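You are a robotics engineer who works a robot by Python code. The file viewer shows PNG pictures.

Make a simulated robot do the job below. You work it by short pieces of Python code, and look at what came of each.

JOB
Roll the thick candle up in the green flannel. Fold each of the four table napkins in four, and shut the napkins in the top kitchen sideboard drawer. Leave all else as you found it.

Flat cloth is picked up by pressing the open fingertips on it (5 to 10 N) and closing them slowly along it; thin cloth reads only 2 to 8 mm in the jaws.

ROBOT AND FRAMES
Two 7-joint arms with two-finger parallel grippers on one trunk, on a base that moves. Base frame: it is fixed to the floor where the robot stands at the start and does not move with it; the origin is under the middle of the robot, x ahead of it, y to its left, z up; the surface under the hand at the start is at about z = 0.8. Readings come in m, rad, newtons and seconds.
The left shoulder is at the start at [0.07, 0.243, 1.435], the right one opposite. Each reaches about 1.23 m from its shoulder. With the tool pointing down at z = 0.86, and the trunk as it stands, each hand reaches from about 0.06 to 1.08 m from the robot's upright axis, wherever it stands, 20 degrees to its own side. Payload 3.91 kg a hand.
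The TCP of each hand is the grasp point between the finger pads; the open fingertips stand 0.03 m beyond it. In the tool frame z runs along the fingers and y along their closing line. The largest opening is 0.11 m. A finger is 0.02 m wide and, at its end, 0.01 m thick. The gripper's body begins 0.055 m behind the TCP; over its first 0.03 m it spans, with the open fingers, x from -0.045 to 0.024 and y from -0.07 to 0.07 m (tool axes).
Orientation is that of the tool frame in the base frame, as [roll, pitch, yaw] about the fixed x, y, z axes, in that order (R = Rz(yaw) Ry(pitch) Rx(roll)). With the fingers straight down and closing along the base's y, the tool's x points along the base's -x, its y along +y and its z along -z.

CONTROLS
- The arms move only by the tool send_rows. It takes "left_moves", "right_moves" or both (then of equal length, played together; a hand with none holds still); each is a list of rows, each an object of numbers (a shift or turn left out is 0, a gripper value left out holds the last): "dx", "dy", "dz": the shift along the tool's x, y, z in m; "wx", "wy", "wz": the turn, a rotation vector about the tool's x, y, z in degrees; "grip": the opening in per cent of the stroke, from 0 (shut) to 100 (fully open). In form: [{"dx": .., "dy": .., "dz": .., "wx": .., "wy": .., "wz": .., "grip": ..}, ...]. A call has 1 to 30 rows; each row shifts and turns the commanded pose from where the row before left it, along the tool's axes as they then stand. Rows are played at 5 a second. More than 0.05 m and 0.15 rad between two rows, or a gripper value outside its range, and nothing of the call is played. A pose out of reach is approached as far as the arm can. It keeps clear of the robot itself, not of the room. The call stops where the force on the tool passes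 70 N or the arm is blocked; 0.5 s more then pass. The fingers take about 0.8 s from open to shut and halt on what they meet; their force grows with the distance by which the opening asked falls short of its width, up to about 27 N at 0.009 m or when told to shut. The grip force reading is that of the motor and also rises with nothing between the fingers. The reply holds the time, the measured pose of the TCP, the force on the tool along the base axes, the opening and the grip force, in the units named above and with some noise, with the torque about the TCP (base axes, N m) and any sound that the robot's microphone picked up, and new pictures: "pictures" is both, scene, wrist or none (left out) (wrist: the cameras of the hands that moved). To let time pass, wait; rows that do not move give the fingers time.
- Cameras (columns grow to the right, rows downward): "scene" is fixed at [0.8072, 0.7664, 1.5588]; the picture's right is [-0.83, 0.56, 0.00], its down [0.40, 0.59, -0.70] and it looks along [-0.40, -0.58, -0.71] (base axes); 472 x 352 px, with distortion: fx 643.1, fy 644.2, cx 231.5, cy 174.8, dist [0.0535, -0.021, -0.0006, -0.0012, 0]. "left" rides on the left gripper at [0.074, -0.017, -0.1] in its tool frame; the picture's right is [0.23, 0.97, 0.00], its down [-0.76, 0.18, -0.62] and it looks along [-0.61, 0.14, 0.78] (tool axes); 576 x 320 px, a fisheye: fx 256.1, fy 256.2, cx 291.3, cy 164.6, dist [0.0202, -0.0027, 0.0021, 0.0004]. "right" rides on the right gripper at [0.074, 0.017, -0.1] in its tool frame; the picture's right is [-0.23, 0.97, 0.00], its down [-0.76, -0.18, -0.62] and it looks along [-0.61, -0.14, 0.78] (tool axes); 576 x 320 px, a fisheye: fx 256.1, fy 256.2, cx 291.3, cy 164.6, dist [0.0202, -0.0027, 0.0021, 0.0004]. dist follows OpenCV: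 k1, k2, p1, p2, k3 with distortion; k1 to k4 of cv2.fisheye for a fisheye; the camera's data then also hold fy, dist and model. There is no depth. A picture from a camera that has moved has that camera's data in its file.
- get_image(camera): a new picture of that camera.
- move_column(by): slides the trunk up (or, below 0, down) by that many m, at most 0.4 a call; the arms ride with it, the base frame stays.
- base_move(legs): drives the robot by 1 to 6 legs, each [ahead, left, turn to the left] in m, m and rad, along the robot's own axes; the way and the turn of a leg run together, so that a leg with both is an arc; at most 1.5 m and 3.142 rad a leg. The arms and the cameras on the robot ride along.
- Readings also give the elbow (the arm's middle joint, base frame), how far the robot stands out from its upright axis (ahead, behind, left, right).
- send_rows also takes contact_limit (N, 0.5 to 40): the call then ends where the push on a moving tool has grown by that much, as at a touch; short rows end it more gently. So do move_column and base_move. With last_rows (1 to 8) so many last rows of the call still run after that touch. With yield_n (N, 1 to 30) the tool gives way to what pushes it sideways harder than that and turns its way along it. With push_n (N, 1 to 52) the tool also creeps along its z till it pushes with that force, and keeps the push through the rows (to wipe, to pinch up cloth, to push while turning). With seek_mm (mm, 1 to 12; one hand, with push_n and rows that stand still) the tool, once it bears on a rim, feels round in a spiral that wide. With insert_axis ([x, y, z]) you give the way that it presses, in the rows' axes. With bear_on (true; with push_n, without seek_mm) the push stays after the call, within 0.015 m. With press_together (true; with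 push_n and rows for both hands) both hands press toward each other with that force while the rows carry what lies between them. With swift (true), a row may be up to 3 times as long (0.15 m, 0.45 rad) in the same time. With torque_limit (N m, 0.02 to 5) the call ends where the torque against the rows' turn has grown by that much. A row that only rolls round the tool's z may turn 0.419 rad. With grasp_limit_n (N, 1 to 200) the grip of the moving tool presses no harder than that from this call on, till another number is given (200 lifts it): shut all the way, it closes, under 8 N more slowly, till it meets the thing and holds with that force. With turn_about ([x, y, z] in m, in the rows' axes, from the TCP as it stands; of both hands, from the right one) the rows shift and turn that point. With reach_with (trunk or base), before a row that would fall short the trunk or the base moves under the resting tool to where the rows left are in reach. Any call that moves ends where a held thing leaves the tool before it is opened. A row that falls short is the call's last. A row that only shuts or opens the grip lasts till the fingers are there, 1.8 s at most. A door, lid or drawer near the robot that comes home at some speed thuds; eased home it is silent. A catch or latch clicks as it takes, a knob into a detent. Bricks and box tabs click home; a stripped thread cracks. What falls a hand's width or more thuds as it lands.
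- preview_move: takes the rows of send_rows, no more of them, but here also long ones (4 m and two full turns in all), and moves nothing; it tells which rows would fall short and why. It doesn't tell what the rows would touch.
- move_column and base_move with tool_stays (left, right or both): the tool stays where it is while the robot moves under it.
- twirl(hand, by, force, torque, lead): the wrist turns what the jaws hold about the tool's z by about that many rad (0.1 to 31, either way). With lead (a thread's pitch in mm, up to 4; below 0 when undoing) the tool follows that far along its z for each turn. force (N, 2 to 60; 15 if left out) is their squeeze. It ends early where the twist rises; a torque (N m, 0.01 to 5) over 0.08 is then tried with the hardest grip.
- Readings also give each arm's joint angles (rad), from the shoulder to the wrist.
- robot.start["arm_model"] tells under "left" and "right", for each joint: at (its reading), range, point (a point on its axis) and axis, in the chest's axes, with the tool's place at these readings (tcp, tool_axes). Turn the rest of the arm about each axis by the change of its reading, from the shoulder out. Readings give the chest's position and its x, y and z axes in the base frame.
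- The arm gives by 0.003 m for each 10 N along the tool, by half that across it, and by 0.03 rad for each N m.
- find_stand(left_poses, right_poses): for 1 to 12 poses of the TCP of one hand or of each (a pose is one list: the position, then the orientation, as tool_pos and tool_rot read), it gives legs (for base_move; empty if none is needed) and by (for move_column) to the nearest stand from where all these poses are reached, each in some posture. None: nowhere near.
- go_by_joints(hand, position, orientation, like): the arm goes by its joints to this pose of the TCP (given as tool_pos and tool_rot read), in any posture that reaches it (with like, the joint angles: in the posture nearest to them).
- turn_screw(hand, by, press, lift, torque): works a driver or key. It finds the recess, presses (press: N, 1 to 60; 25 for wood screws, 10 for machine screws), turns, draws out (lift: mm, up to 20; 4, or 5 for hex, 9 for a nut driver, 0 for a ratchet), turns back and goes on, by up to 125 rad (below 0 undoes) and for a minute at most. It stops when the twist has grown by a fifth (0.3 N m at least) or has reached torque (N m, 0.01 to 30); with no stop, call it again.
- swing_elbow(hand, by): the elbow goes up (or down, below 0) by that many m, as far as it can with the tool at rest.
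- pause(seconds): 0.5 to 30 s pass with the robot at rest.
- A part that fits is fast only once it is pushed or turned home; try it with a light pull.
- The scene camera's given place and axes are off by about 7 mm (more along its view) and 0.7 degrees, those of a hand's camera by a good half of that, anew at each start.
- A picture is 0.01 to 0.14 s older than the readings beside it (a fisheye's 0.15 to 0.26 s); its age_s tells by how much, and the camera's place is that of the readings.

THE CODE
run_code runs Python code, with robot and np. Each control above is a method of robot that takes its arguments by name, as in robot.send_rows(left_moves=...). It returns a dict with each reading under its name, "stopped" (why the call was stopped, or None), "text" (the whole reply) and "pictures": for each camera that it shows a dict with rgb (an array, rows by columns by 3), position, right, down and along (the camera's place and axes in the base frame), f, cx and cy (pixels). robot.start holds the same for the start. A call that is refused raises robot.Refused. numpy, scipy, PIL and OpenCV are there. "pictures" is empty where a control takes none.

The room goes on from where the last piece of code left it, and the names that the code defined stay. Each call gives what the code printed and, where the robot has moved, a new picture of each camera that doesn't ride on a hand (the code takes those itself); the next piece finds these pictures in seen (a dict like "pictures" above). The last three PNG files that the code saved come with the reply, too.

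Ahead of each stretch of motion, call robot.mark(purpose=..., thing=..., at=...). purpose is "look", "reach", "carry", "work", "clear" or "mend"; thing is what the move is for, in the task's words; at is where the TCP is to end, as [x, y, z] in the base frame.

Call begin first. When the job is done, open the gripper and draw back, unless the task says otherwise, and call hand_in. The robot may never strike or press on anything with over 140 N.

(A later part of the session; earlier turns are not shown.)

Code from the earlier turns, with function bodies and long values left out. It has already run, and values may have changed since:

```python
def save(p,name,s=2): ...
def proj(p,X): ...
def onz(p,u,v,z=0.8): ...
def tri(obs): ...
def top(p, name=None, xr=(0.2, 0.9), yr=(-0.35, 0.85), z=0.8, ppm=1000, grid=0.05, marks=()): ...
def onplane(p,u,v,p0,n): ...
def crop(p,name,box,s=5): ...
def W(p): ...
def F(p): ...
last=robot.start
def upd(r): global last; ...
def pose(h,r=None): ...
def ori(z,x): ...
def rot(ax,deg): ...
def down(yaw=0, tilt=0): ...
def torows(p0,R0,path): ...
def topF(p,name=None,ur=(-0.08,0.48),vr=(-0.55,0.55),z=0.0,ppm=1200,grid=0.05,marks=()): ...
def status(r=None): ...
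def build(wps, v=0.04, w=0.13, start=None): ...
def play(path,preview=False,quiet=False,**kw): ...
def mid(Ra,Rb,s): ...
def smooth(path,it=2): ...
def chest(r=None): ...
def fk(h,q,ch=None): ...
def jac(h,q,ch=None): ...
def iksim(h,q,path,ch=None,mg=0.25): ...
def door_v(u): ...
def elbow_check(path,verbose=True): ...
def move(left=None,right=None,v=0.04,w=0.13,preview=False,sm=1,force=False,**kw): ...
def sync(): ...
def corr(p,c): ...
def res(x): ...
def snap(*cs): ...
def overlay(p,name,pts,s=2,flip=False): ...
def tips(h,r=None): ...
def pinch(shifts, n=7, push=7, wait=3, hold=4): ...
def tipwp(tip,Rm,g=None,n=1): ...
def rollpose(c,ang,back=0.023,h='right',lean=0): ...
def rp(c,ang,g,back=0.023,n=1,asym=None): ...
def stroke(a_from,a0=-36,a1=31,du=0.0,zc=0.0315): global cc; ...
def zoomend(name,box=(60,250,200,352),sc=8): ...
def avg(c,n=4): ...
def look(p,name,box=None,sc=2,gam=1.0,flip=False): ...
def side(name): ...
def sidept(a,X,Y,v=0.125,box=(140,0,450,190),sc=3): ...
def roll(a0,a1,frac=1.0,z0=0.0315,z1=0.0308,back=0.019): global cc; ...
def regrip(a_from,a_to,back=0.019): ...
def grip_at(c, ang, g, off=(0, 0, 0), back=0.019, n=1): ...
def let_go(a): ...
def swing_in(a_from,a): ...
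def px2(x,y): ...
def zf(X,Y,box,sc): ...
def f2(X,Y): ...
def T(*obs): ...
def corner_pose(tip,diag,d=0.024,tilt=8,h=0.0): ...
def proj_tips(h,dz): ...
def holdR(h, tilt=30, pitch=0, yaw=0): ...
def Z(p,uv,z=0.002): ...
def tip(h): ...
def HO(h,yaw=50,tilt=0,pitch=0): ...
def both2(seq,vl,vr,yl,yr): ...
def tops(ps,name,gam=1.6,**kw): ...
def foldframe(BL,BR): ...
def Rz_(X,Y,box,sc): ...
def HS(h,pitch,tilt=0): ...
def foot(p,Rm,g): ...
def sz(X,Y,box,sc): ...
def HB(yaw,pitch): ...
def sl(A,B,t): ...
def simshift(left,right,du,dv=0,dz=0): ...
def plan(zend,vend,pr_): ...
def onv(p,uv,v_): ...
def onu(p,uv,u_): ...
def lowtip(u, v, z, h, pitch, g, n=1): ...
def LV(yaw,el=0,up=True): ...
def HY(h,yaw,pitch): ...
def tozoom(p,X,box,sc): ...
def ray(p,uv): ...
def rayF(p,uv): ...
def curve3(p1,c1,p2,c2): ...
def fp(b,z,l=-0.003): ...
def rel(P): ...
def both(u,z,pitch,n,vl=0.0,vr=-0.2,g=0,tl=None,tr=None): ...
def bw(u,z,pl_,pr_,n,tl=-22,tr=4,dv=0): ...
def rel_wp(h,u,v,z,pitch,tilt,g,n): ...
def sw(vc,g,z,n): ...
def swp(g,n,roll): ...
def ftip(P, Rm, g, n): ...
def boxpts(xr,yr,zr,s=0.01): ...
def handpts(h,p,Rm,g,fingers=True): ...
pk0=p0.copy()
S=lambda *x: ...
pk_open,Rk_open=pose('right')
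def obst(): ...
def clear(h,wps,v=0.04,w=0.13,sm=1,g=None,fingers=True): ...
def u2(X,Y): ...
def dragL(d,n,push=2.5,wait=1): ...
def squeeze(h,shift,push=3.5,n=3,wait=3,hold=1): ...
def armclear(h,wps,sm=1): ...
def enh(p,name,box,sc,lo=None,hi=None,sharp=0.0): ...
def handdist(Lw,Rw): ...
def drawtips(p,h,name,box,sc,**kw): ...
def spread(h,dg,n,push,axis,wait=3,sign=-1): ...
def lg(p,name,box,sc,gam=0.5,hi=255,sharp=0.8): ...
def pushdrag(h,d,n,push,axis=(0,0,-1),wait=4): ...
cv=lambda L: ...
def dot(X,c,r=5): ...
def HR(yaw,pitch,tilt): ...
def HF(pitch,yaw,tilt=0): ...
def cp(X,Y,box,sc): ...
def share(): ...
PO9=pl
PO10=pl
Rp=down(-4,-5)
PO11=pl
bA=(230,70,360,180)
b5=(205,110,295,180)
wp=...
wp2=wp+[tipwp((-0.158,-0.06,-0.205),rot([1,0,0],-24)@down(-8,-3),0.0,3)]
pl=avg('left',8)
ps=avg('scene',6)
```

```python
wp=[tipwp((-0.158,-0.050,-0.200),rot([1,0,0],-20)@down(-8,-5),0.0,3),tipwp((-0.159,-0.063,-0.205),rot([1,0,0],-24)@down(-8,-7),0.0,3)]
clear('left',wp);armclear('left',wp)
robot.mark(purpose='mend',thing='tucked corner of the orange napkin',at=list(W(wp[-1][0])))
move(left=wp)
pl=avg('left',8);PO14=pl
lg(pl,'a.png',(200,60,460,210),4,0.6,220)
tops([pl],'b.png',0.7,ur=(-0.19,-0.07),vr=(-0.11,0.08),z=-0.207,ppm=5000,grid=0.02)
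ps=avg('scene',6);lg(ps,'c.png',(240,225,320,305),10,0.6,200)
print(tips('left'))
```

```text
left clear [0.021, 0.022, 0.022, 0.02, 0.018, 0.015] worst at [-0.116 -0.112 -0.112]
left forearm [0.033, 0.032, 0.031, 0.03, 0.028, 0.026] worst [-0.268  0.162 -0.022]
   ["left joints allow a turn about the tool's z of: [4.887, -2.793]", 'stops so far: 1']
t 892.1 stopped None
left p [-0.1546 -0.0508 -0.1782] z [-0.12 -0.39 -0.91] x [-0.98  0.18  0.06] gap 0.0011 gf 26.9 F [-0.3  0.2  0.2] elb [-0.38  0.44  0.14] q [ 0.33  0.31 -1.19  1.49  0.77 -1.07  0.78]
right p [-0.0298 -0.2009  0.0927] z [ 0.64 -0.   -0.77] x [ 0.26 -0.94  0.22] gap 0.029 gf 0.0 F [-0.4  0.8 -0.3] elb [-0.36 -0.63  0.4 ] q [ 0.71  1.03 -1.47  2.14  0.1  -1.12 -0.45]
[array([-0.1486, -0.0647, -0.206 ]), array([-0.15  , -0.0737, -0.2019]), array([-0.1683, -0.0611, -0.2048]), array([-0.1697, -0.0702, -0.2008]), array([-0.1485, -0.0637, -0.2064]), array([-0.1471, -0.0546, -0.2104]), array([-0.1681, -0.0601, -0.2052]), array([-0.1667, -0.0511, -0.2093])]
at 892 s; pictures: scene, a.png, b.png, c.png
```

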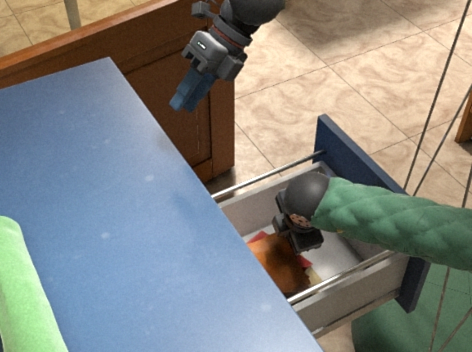

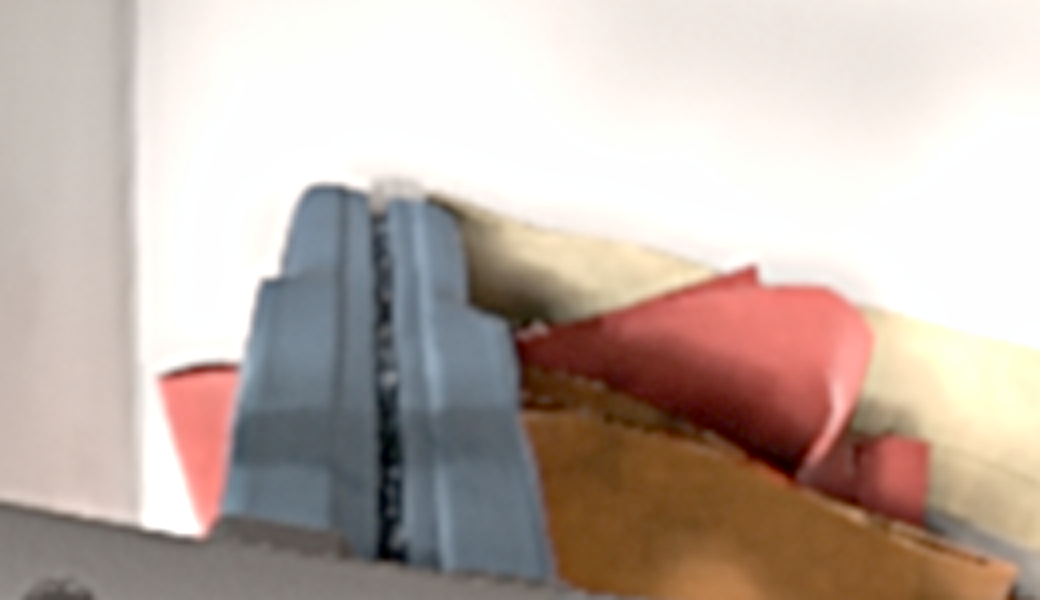

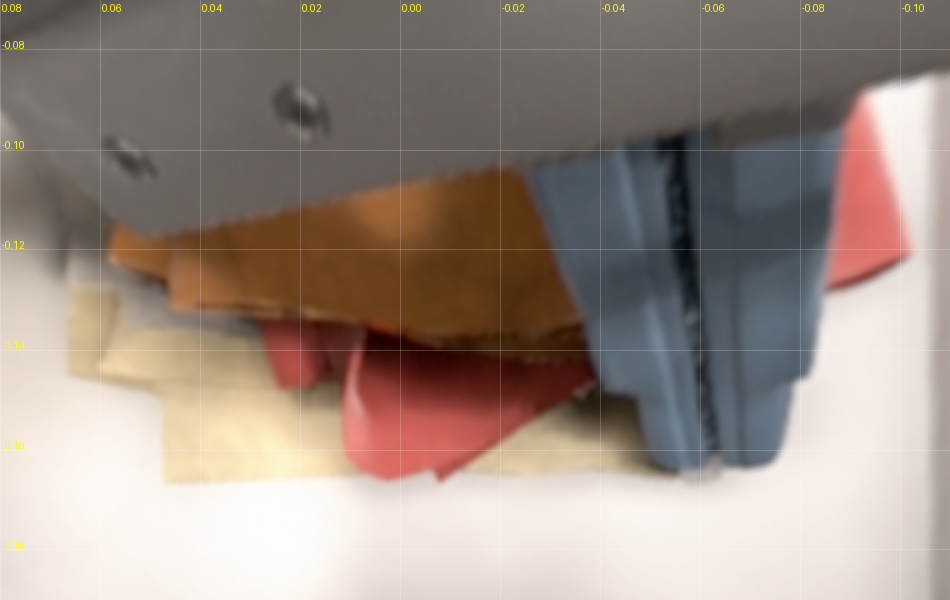

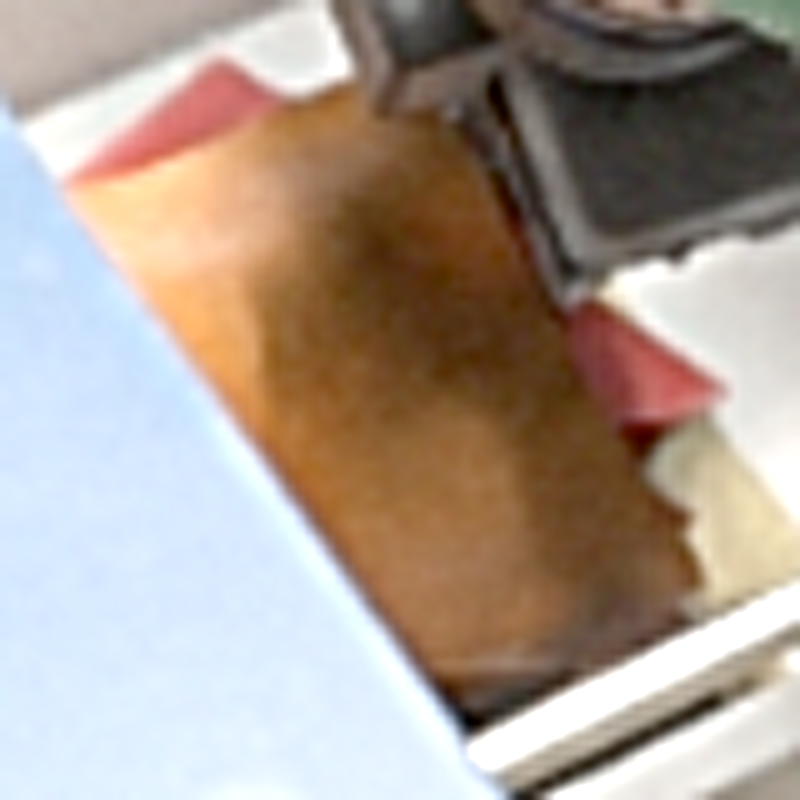

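```python
wp=[tipwp((-0.160,-0.063,-0.205),rot([1,0,0],-24)@down(-8,-7),0.008,2),tipwp((-0.167,-0.060,-0.196),rot([1,0,0],-22)@down(-8,-8),0.012,2),tipwp((-0.165,-0.035,-0.172),rot([1,0,0],-12)@down(-10,-8),0.035,3),tipwp((-0.160,-0.018,-0.150),rot([1,0,0],-8)@down(-12,-6),0.03,2)]
clear('left',wp);armclear('left',wp)
robot.mark(purpose='clear',thing='orange napkin',at=list(W(wp[-1][0])))
move(left=wp)
pl=avg('left',10);PO15=pl
lg(pl,'a.png',(180,70,400,200),5,0.6,220)
tops([pl],'b.png',0.7,ur=(-0.19,-0.04),vr=(-0.12,0.09),z=-0.207,ppm=5000,grid=0.02)
ps=avg('scene',6);lg(ps,'c.png',(240,225,320,305),10,0.6,200)
print(tips('left'))
```

```text
left clear [0.015, 0.015, 0.017, 0.017, 0.018, 0.021, 0.022, 0.022, 0.021] worst at [-0.116 -0.112 -0.112]
left forearm [0.027, 0.027, 0.03, 0.034, 0.042, 0.051, 0.059, 0.068, 0.077] worst [-0.268  0.162 -0.022]
   ["left joints allow a turn about the tool's z of: [4.712, -2.793]", 'stops so far: 1']
t 894.5 stopped None
left p [-0.1572 -0.0151 -0.1196] z [-0.1  -0.12 -0.99] x [-0.97  0.22  0.07] gap 0.0304 gf 0.1 F [-0.6 -0.2  0.1] elb [-0.35  0.46  0.16] q [ 0.4   0.35 -1.25  1.65  0.63 -1.38  0.93]
right p [-0.03   -0.2009  0.0929] z [ 0.64 -0.   -0.77] x [ 0.26 -0.94  0.22] gap 0.029 gf 0.0 F [-0.4  0.9 -0.2] elb [-0.36 -0.63  0.4 ] q [ 0.71  1.03 -1.47  2.14  0.1  -1.12 -0.45]
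[array([-0.1537, -0.0356, -0.1478]), array([-0.1558, -0.0452, -0.1465]), array([-0.1732, -0.0311, -0.1464]), array([-0.1753, -0.0408, -0.145 ]), array([-0.1473, -0.0062, -0.1521]), array([-0.1452,  0.0035, -0.1535]), array([-0.1667, -0.0017, -0.1506]), array([-0.1646,  0.008 , -0.152 ])]
at 895 s; pictures: scene, a.png, b.png, c.png
```

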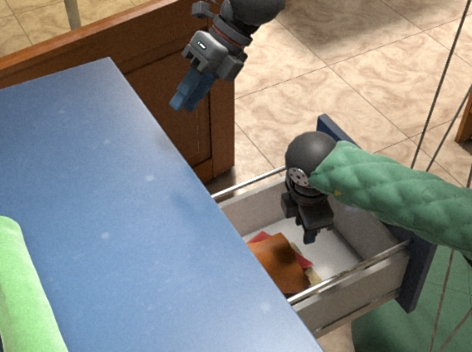

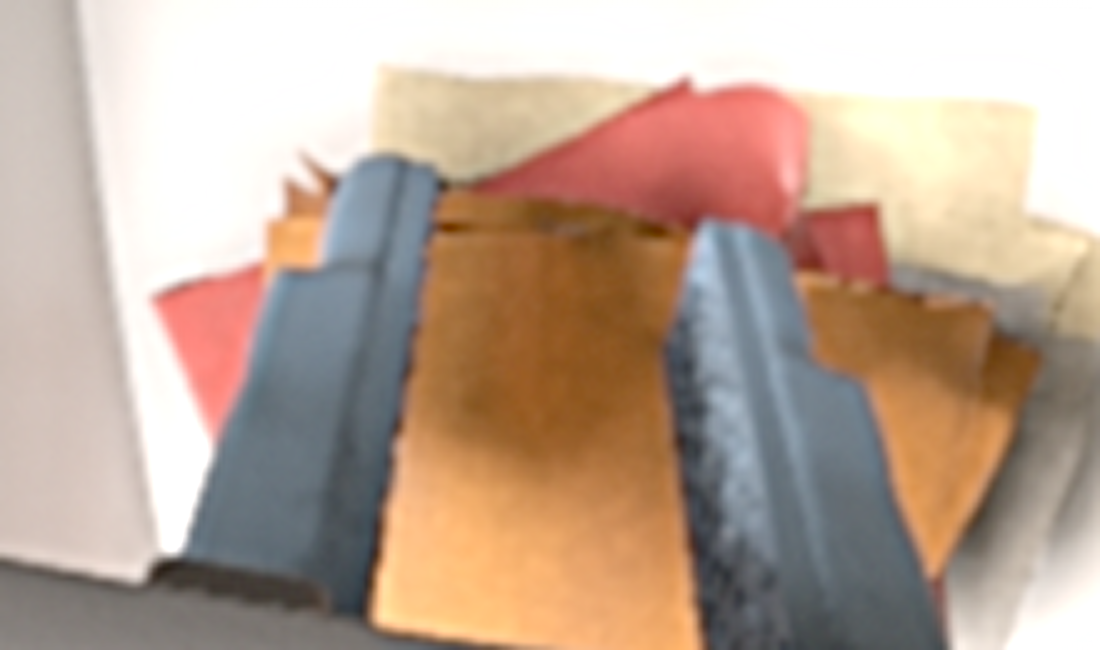

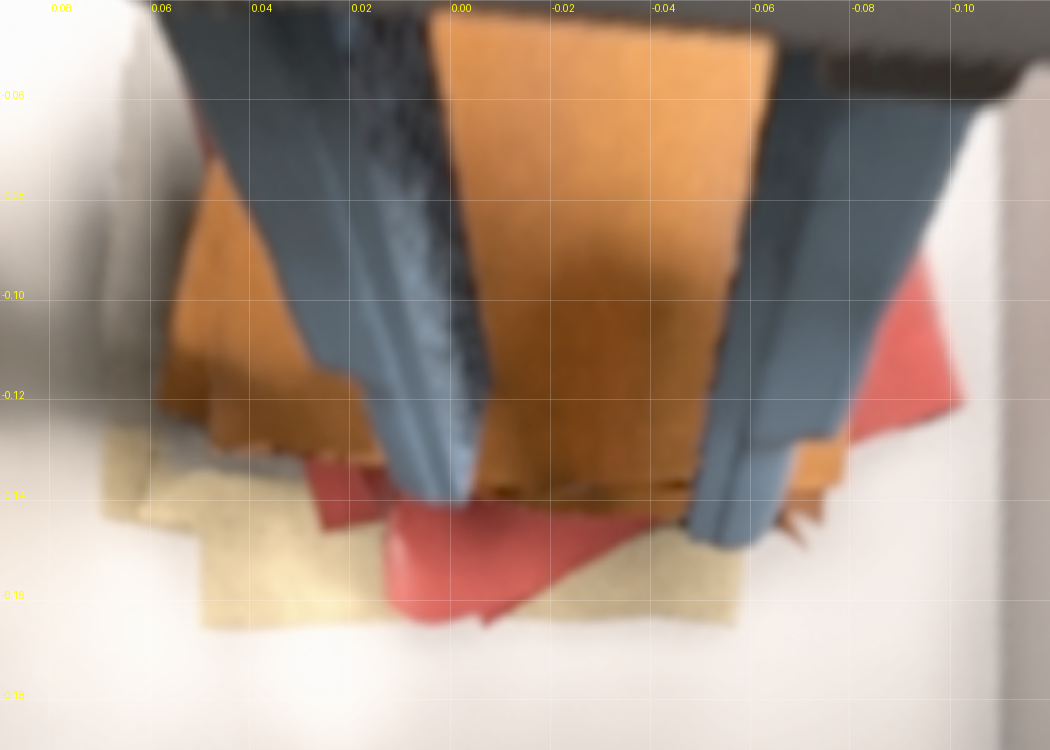

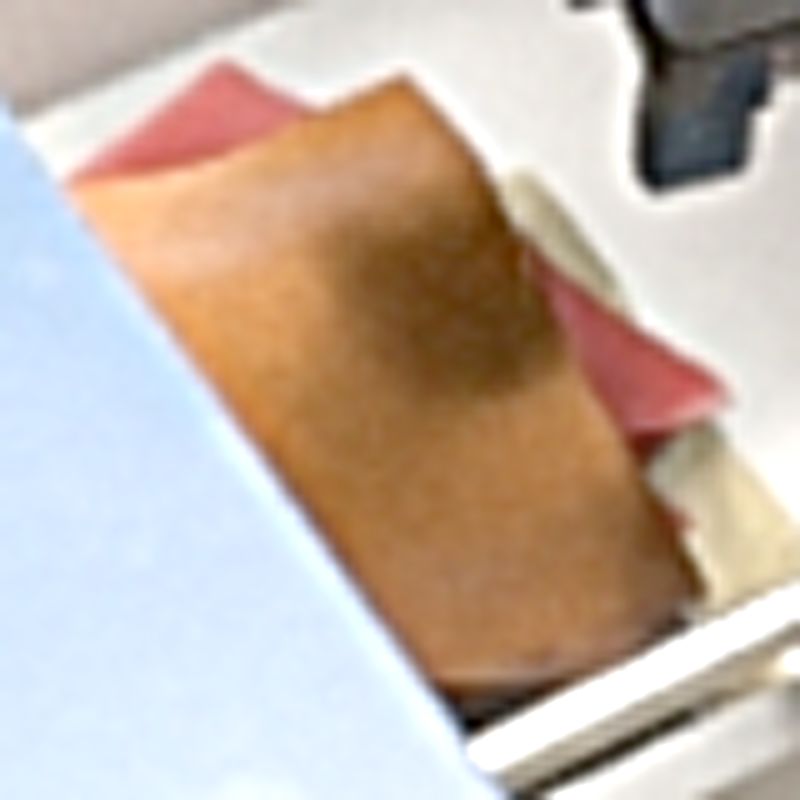

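```python
print(pk_open,Rk_open.round(2),pk0)
print(last['text'][-700:])
def knobpath(h,pitch,yaw=0):
    Rk=down(yaw,pitch);z=Rk[:,2];k=np.array([-0.314,0.001,-0.138])
    tcp=k-0.0162*z
    return Rk,tcp
for pitch in (45,57):
    Rk,tcp=knobpath('left',pitch)
    wp=[tipwp((-0.15,-0.005,-0.07),down(-10,2),0.06,3),tipwp((-0.17,0.0,0.02),down(-6,12),0.056,3),tipwp((-0.30,0.0,0.03),down(0,pitch*0.6),0.056,4),tipwp((-0.365,0.001,-0.05),down(0,pitch),0.056,4),(tcp,Rk,0.056,3)]
    print(pitch,tcp);clear('left',wp);armclear('left',wp)
    move(left=wp,preview=True)
```

```text
[-0.3276 -0.0006 -0.1292] [[-0.54 -0.04  0.84]
 [-0.02  1.    0.03]
 [-0.84 -0.   -0.54]] [-0.0196  0.0018 -0.1296]
1.381, 0.932]
left_elbow: [0.144, 0.714, 0.962]
right_tool_pos: [0.3999, 0.0284, 0.8929]
right_tool_rot: [-2.473, -0.222, -1.398]
right_wrist_force: [-0.3, 0.9, -0.2]
right_moment: [-0.11, -0.05, -0.08]
right_finger_gap: 0.029
right_grip_force: 0.0
right_joint angles: [0.712, 1.035, -1.468, 2.145, 0.105, -1.119, -0.447]
right_elbow: [0.032, -0.365, 1.205]
left joints allow a turn about the tool's z of: [4.712, -2.793]
trunk travel left (down, up): [-0.881, 0.059]
robot x, y, heading: [-0.1752, 0.3476, -0.095]
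stands out: [0.64, 0.27, 0.48, 0.77]
chest position: [-0.1655, 0.3421, 1.4354]
chest axes: [[0.9954, -0.0957, -0.0065], [0.0957, 0.9954, 0.0026], [0.0063, -0.0032, 1.0]]
stops so far: 1
45 [-0.3255  0.001  -0.1265]
left clear [0.031, 0.05, 0.07, 0.084, 0.091, 0.085, 0.067, 0.049, 0.046, 0.047, 0.044, 0.044, 0.057, 0.065, 0.054, 0.034, 0.014] worst at [-0.284  0.03  -0.144]
left forearm [0.094, 0.111, 0.127, 0.144, 0.161, 0.173, 0.175, 0.177, 0.183, 0.189, 0.191, 0.192, 0.194, 0.192, 0.176, 0.152, 0.128] worst [-0.268  0.162 -0.022]
   left elbow clearance 0.35 at [-0.44  0.5   0.15] end [-0.44  0.48  0.14] minz 0.14 q_end [ 0.24  0.42 -1.66  1.81 -0.58 -1.46  1.75] least margin j6 0.27
17 rows: every row is in reach
57 [-0.3276  0.001  -0.1292]
left clear [0.031, 0.05, 0.07, 0.084, 0.091, 0.085, 0.067, 0.048, 0.045, 0.045, 0.045, 0.045, 0.058, 0.066, 0.055, 0.034, 0.013] worst at [-0.284  0.03  -0.134]
left forearm [0.094, 0.111, 0.127, 0.144, 0.161, 0.173, 0.175, 0.176, 0.183, 0.19, 0.193, 0.194, 0.198, 0.196, 0.181, 0.159, 0.137] worst [-0.268  0.162 -0.022]
   left elbow clearance 0.35 at [-0.43  0.5   0.15] end [-0.45  0.47  0.14] minz 0.14 q_end [ 0.24  0.4  -1.73  1.74 -0.81 -1.51  1.84] least margin j6 0.29
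17 rows: every row is in reach
at 895 s; pictures: scene
```

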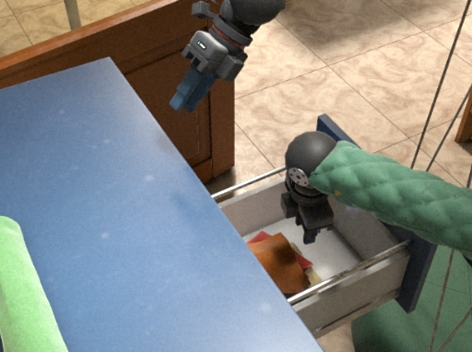

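```python
wp=[tipwp((-0.15,-0.008,-0.10),down(-10,-1),0.07,2),tipwp((-0.145,-0.005,-0.045),down(-8,6),0.10,3)]
clear('left',wp)
robot.mark(purpose='clear',thing='napkins in the drawer',at=list(W(wp[-1][0])))
move(left=wp)
pl=avg('left',10);PO16=pl
lg(pl,'a.png',(200,50,400,210),5,0.7,240)
tops([pl],'b.png',0.8,ur=(-0.20,0.06),vr=(-0.13,0.13),z=-0.207,ppm=4000,grid=0.02)
ps=avg('scene',6);lg(ps,'c.png',(220,200,340,310),8,0.7,220)
```

```text
left clear [0.032, 0.047, 0.058, 0.058, 0.062] worst at [-0.268 -0.02  -0.022]
   ["left joints allow a turn about the tool's z of: [5.061, -2.618]", 'stops so far: 1']
t 895.9 stopped None
left p [-0.148  -0.0043 -0.0146] z [ 0.1  -0.01 -0.99] x [-0.98  0.14 -0.1 ] gap 0.1003 gf 0.0 F [-0.3 -0.1  0.1] elb [-0.33  0.47  0.18] q [ 0.44  0.39 -1.27  1.88  0.44 -1.6   1.14]
right p [-0.0301 -0.2009  0.0929] z [ 0.64 -0.   -0.77] x [ 0.26 -0.94  0.22] gap 0.029 gf 0.0 F [-0.4  1.  -0.3] elb [-0.36 -0.63  0.4 ] q [ 0.71  1.03 -1.47  2.14  0.1  -1.12 -0.45]
at 896 s; pictures: scene, a.png, b.png, c.png
```

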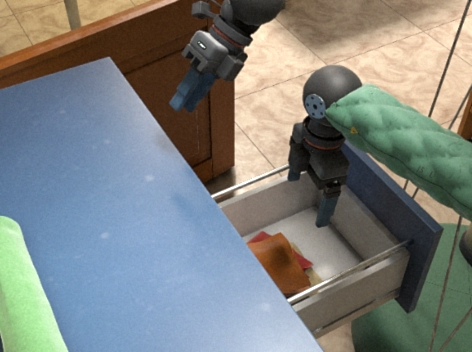

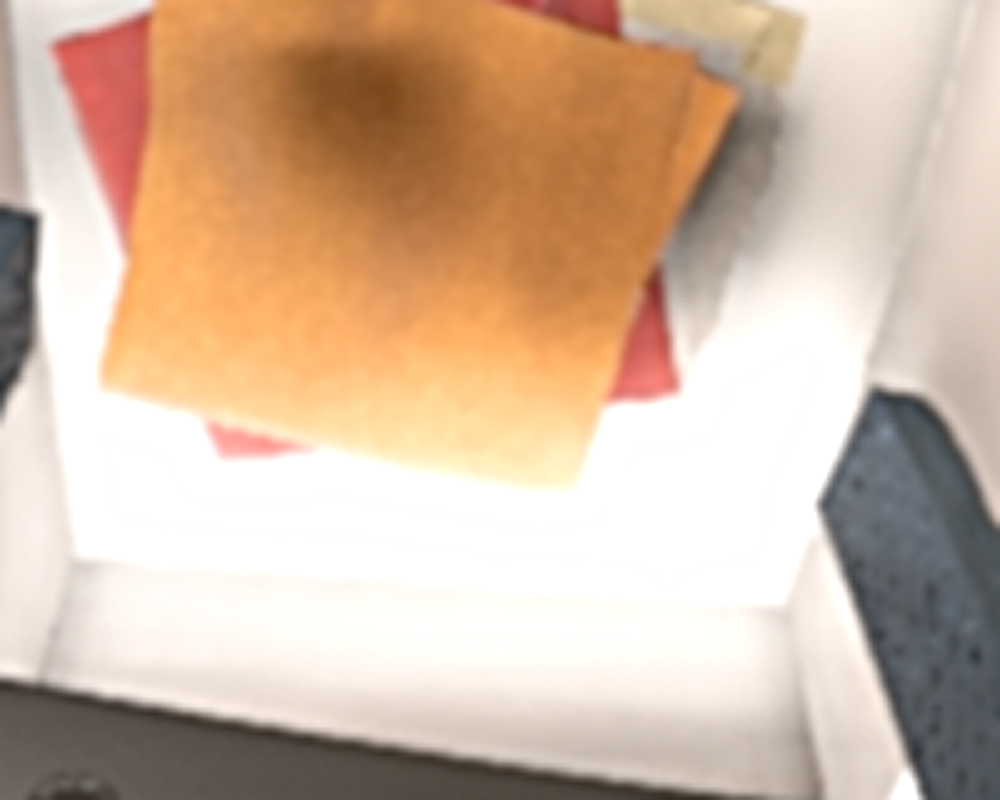

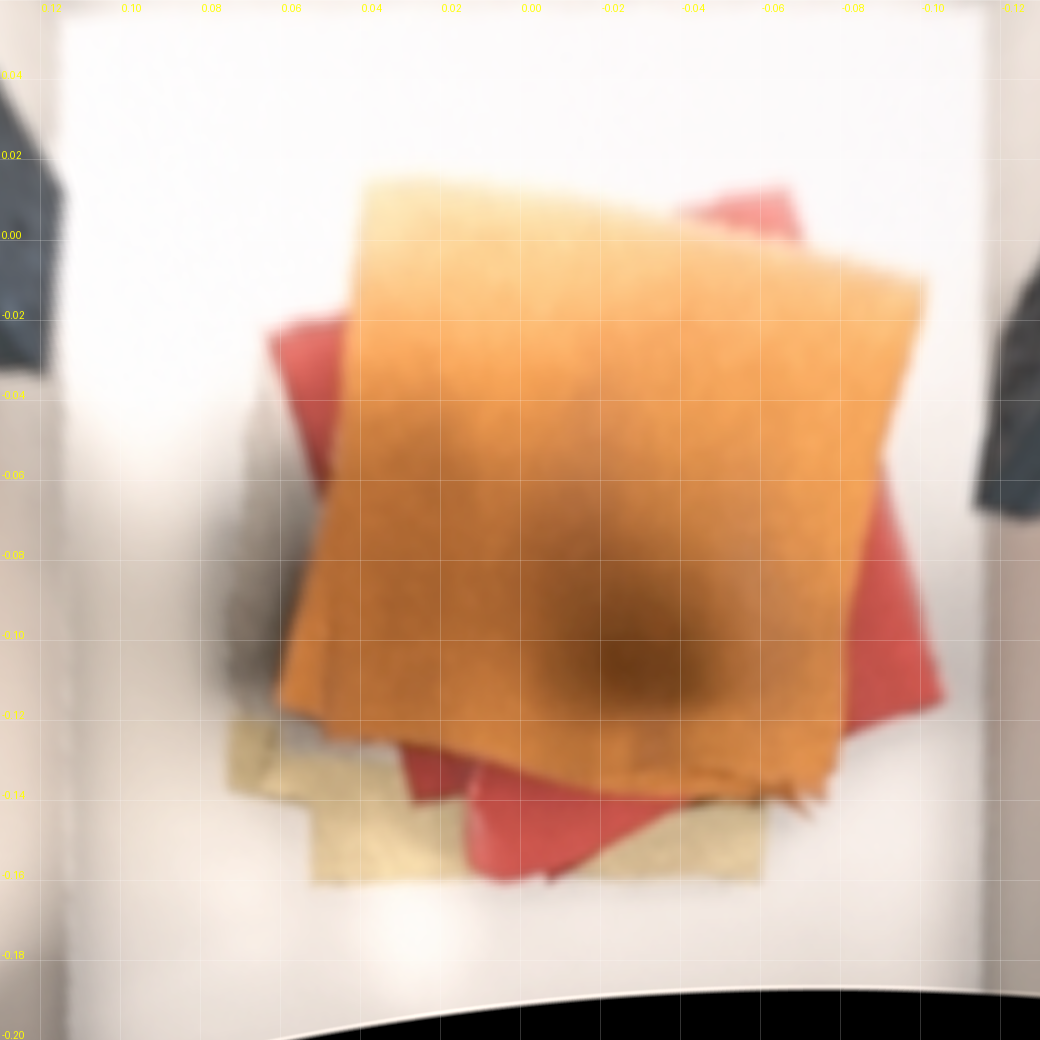

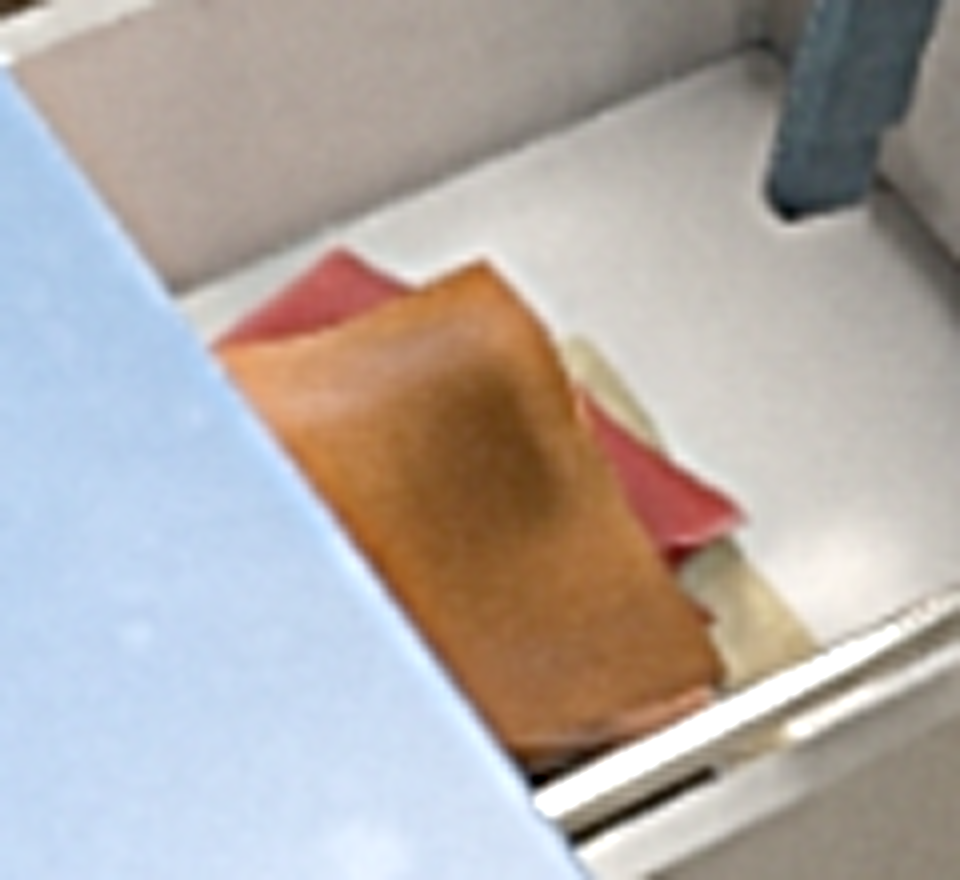

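```python
pl=avg('left',14);PO16=pl
lg(pl,'a.png',(200,20,380,90),7,0.75,240,1.0)
b15=(180,70,400,200)
for nm,XY,z in (('red L2',(690,78),-0.213),('red L1',(800,110),-0.203),('red L4',(877,206),-0.211),('or L1',(268,220),-0.2),('or L2',(286,178),-0.205),('or L4',(300,150),-0.21),('beige a',(378,68),-0.222),('beige b',(1033,105),-0.222)):
    print(nm,Z(PO15,cp(*XY,b15,5),z))
lg(PO15,'b.png',(290,75,380,140),12,0.6,220,1.0)
lg(PO14,'c.png',(360,115,450,205),10,0.6,220,1.0)
```

```text
red L2 [-0.1632 -0.0063 -0.213 ]
red L1 [-0.162   0.0112 -0.203 ]
red L4 [-0.1442  0.0264 -0.211 ]
or L1 [-0.1396 -0.0752 -0.2   ]
or L2 [-0.1454 -0.0731 -0.205 ]
or L4 [-0.1487 -0.0719 -0.21  ]
beige a [-0.1603 -0.0606 -0.222 ]
beige b [-0.1616  0.0532 -0.222 ]
at 896 s; pictures: a.png, b.png, c.png
```

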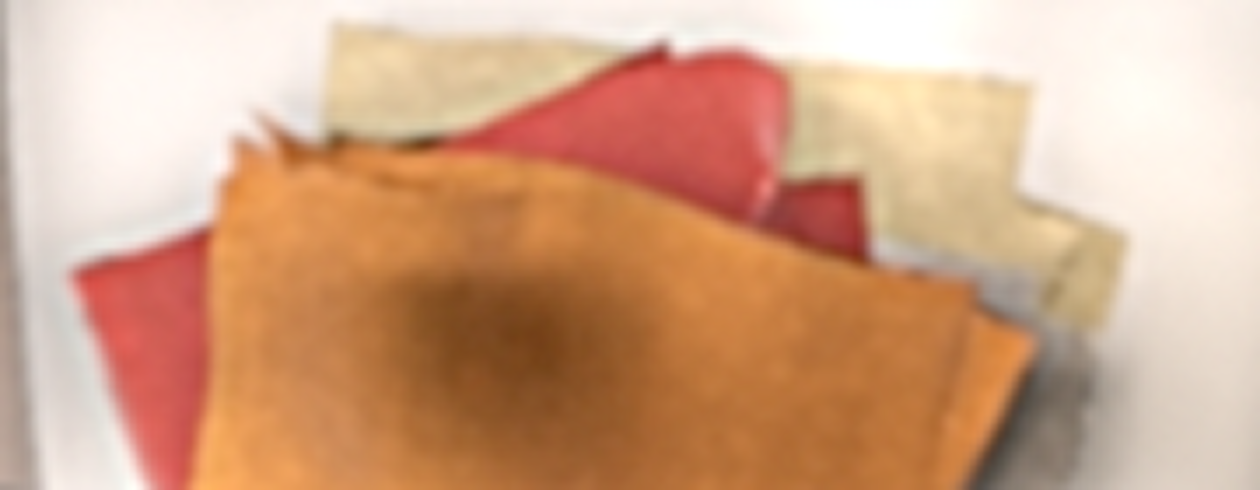

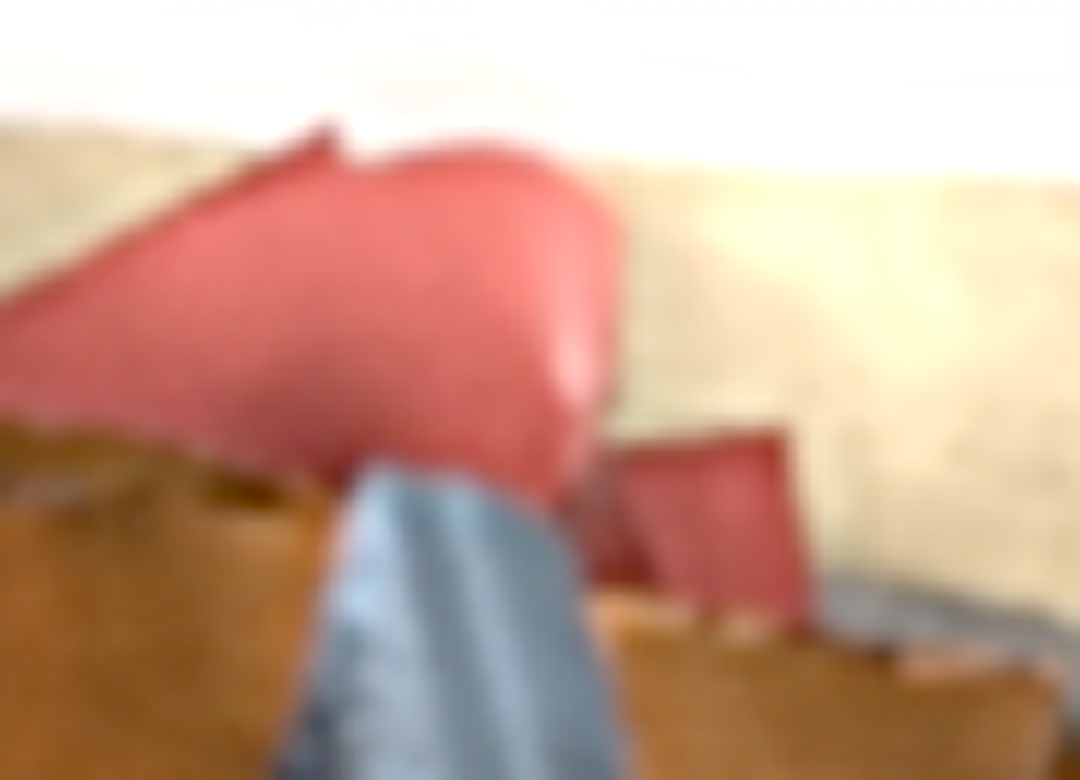

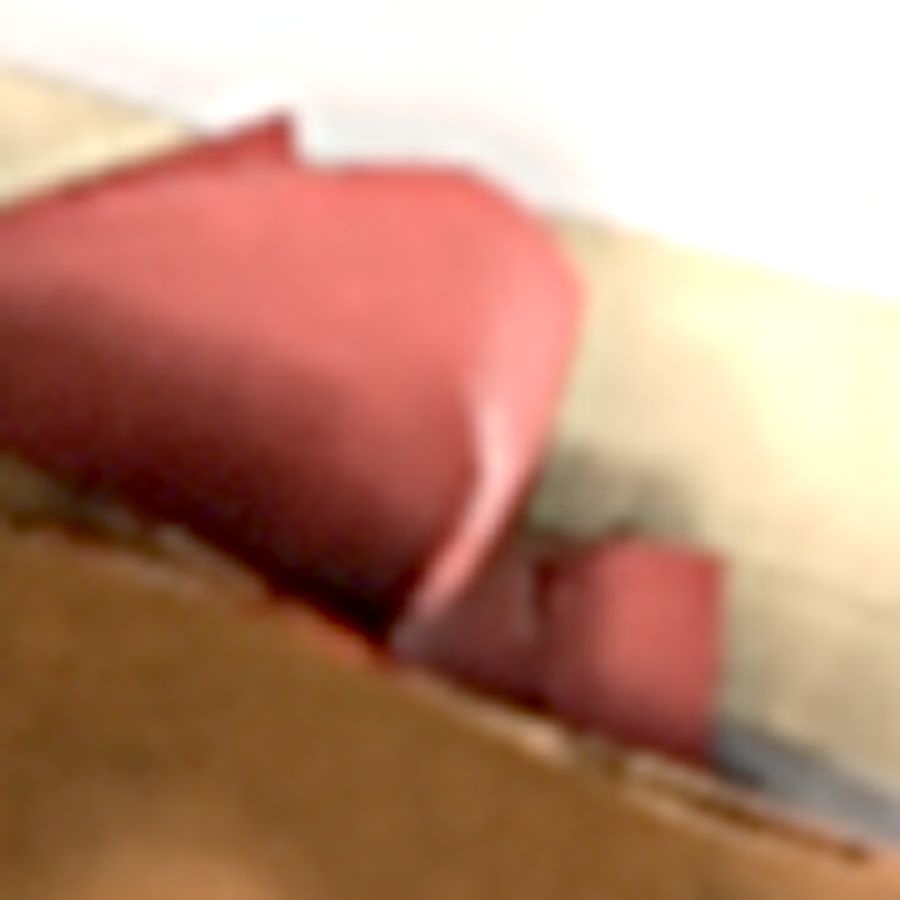

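```python
Rk,tcp=knobpath('left',52)
pre=tcp-0.03*Rk[:,2]+[0,0,0.004]
wp=[tipwp((-0.175,-0.002,0.022),down(-6,14),0.085,2),tipwp((-0.30,0.0,0.028),down(0,32),0.065,4),tipwp((-0.352,0.001,-0.05),down(0,50),0.058,3),(pre,Rk,0.056,3)]
clear('left',wp);armclear('left',wp)
robot.mark(purpose='reach',thing='knob of the top sideboard drawer',at=list(W(tcp)))
move(left=wp)
pl=avg('left',6);PK=pl
look(pl,'a.png',None,2,0.7);print(tcp,pose('left')[0])
```

```text
left clear [0.088, 0.081, 0.064, 0.047, 0.044, 0.043, 0.039, 0.044, 0.055, 0.053, 0.045, 0.037] worst at [-0.284  0.03  -0.114]
left forearm [0.159, 0.172, 0.174, 0.176, 0.182, 0.189, 0.19, 0.19, 0.19, 0.182, 0.169, 0.157] worst [-0.284  0.162 -0.022]
   ["left joints allow a turn about the tool's z of: [5.585, -1.571]", 'stops so far: 1']
t 898.8 stopped None
left p [-0.35   -0.0001 -0.1076] z [ 0.79  0.   -0.61] x [-0.61 -0.01 -0.79] gap 0.0574 gf 0.0 F [0.4 0.1 0.9] elb [-0.45  0.48  0.14] q [ 0.23  0.4  -1.73  1.82 -0.74 -1.56  1.8 ]
right p [-0.03   -0.2009  0.0929] z [ 0.64 -0.   -0.77] x [ 0.26 -0.94  0.22] gap 0.029 gf 0.2 F [-0.1  1.3 -0.2] elb [-0.36 -0.63  0.4 ] q [ 0.71  1.03 -1.47  2.14  0.11 -1.12 -0.45]
[-0.3268  0.001  -0.128 ] [-0.35   -0.0001 -0.1076]
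at 899 s; pictures: scene, a.png
```

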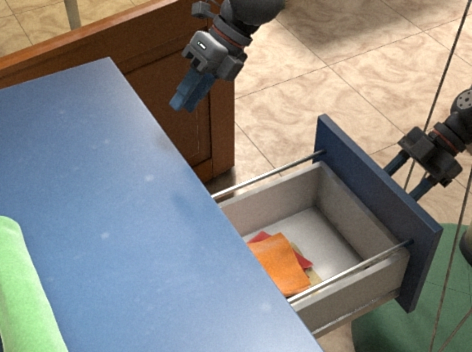

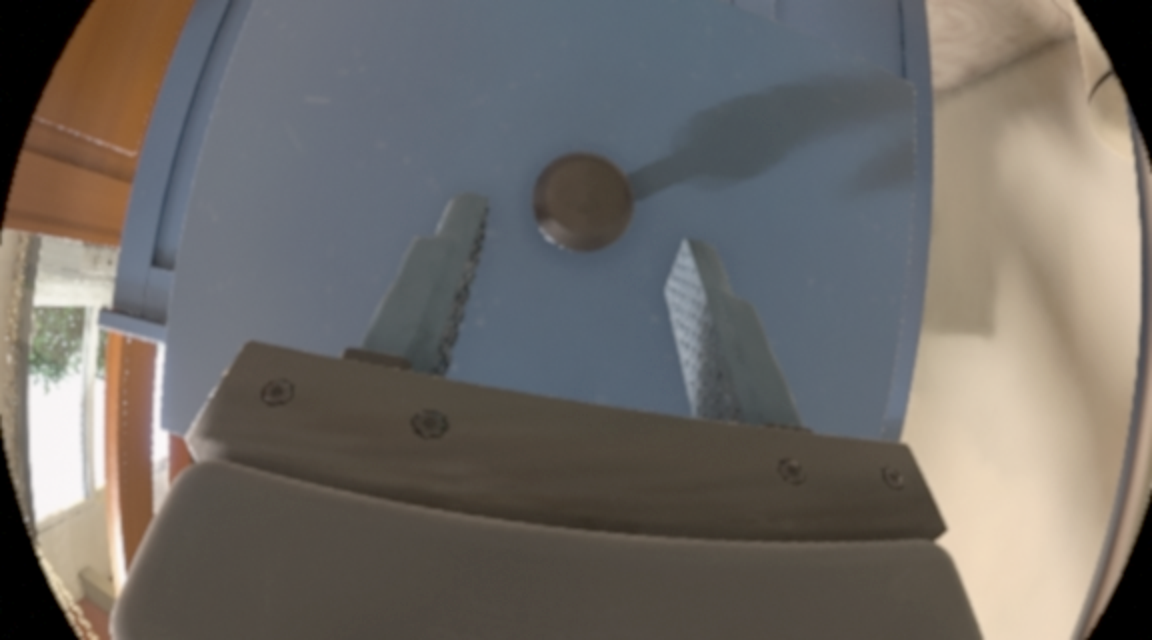

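```python
o,d=rayF(PK,(583/2,202/2));d=d/np.linalg.norm(d)
_,d1=rayF(PK,(533/2,202/2));_,d2=rayF(PK,(633/2,202/2))
ang=np.arccos(d1@d2/np.linalg.norm(d1)/np.linalg.norm(d2));dist=0.0165/np.tan(ang/2)
print(o+d*dist, o+d*(-0.314-o[0])/d[0])
wp=[(tcp,Rk,0.05,3),(tcp+[0.30,0.002,0],Rk,0.03,12)]
move(left=wp,preview=True)
handdist(wp,[(pose('right')[0],pose('right')[1],0.029,15)])
```

```text
[-0.3126 -0.0023 -0.1404] [-0.314  -0.0024 -0.1401]
   left elbow clearance 0.37 at [-0.45  0.48  0.14] end [-0.3   0.44  0.19] minz 0.14 q_end [ 0.52  0.34 -1.55  1.5  -0.41 -1.18  1.71] least margin j6 0.48
15 rows: every row is in reach
hands [0.28 0.28 0.28 0.28 0.28 0.28 0.28 0.28 0.28 0.28 0.28 0.28 0.28 0.28 0.28 0.26 0.25 0.23 0.21 0.19 0.16 0.14 0.12 0.1  0.08 0.07 0.06]
at 899 s; pictures: scene
```

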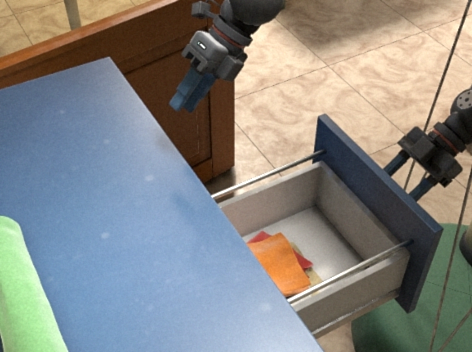

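```python
tcp2=tcp+[0.001,-0.001,-0.001]
move(left=[(tcp2,Rk,0.05,3),(tcp2,Rk,0.0,3),(tcp2,Rk,0.0,2)],sm=0,grasp_limit_n=15)
pl=avg('left',4);look(pl,'a.png',None,2,0.7);print(pose('left')[0])
```

```text
["left joints allow a turn about the tool's z of: [5.411, -1.571]", 'stops so far: 1']
t 901.6 stopped None
left p [-0.3262  0.0002 -0.1292] z [ 0.79  0.   -0.61] x [-0.61  0.01 -0.79] gap 0.0343 gf 13.0 F [-1.8  2.4  0.8] elb [-0.45  0.48  0.14] q [ 0.24  0.4  -1.71  1.76 -0.73 -1.5   1.8 ]
right p [-0.03   -0.2009  0.0929] z [ 0.64 -0.   -0.77] x [ 0.26 -0.94  0.22] gap 0.029 gf 0.0 F [-0.2  1.3 -0.2] elb [-0.36 -0.63  0.4 ] q [ 0.71  1.03 -1.47  2.14  0.11 -1.12 -0.45]
[-0.3262  0.0002 -0.1292]
at 902 s; pictures: scene, a.png
```

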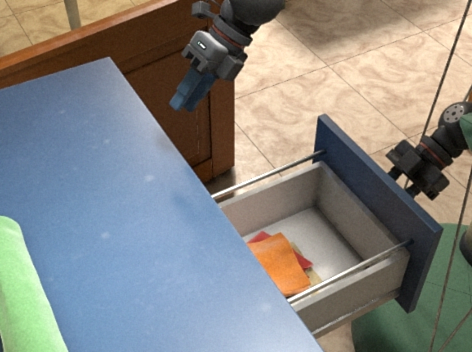

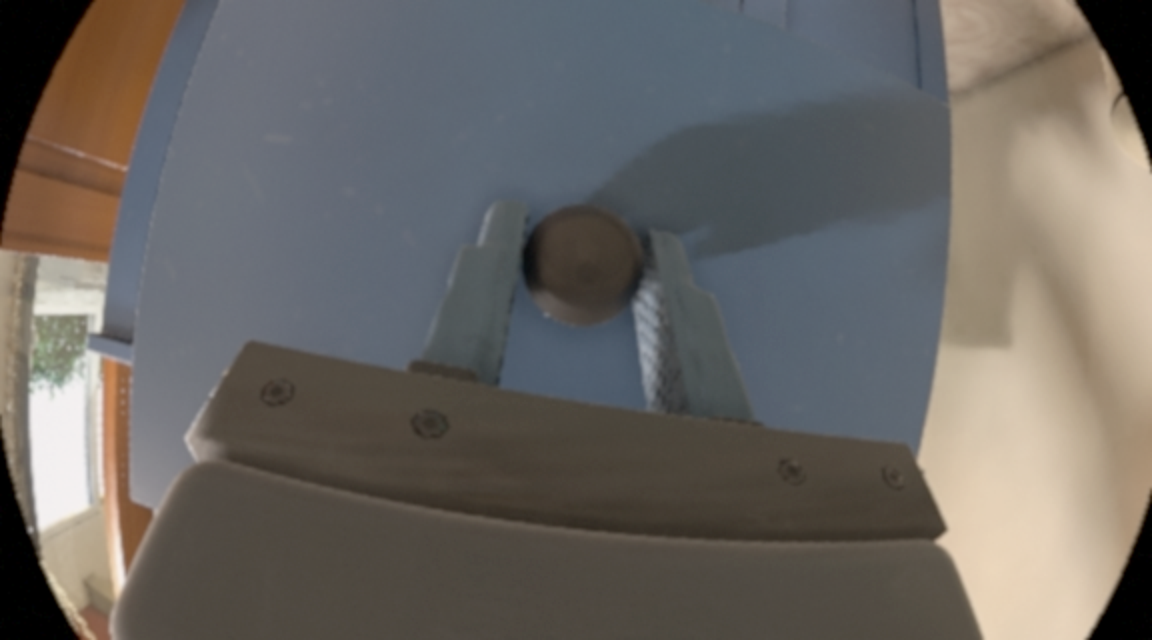

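```python
dirv=np.array([0.308,0.0024,-0.0004]);dirv/=np.linalg.norm(dirv)
p0,R0=pose('left');dl=R0.T@dirv
st=np.array([0.005,0.010,0.016,0.021]+[0.024]*8+[0.018,0.013,0.009]);print(st.sum())
robot.mark(purpose='work',thing='top sideboard drawer',at=list(W(p0+0.308*dirv)))
r=upd(robot.send_rows(left_moves=[dict(dx=float(s*dl[0]),dy=float(s*dl[1]),dz=float(s*dl[2])) for s in st],yield_n=8));sync();status()
print([l for l in r['text'].split('\n') if 'sound' in l.lower() or 'heard' in l.lower() or 'stop' in l.lower()])
if not r['stopped'] and abs((pose('left')[0]-p0)@dirv-st.sum())<0.01:
    p1,R1=pose('left');dl=R1.T@dirv
    r=upd(robot.send_rows(left_moves=[dict(dx=float(s*dl[0]),dy=float(s*dl[1]),dz=float(s*dl[2])) for s in [0.005]*4+[0.003]*4],contact_limit=9));sync();status()
    print(r['text'][-400:])
print(pose('left')[0]-p0)
pl=avg('left',4);look(pl,'a.png',None,2,0.7)
```

```text
0.28400000000000003
t 905.0 stopped None
left p [-0.0424  0.0027 -0.1292] z [ 0.79  0.   -0.61] x [-0.61  0.   -0.79] gap 0.0343 gf 13.1 F [-2.4  5.9  5. ] elb [-0.34  0.45  0.16] q [ 0.42  0.34 -1.44  1.54 -0.49 -1.18  1.64]
right p [-0.0299 -0.2009  0.0928] z [ 0.64 -0.   -0.77] x [ 0.26 -0.94  0.22] gap 0.029 gf 0.1 F [-0.1  1.4 -0.2] elb [-0.36 -0.63  0.4 ] q [ 0.71  1.03 -1.47  2.14  0.11 -1.12 -0.45]
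['stops so far: 1']
t 906.5 stopped stopped in row 5 (left hand): the force on the tool changed by as much as was asked; the commanded pose now lies on the row's line, as far along as the tool got
left p [-0.0188  0.0029 -0.1293] z [ 0.8   0.01 -0.6 ] x [-0.6  0.  -0.8] gap 0.0343 gf 12.8 F [4.1 3.8 0.7] elb [-0.33  0.44  0.17] q [ 0.45  0.33 -1.44  1.5  -0.48 -1.16  1.64]
right p [-0.0301 -0.201   0.093 ] z [ 0.64 -0.   -0.77] x [ 0.26 -0.94  0.22] gap 0.029 gf 0.0 F [-0.3  1.5 -0.2] elb [-0.36 -0.63  0.4 ] q [ 0.71  1.03 -1.47  2.15  0.1  -1.12 -0.45]
heard click
 x, y, heading: [-0.1752, 0.3476, -0.095]
stands out: [0.64, 0.27, 0.47, 0.77]
chest position: [-0.165, 0.3422, 1.4353]
chest axes: [[0.9954, -0.0958, -0.0069], [0.0958, 0.9954, 0.0024], [0.0066, -0.0031, 1.0]]
heard: click
stops so far: 1
stopped in row 5 (left hand): the force on the tool changed by as much as was asked; the commanded pose now lies on the row's line, as far along as the tool got
[ 0.3075  0.0027 -0.0001]
at 907 s; pictures: scene, a.png
```

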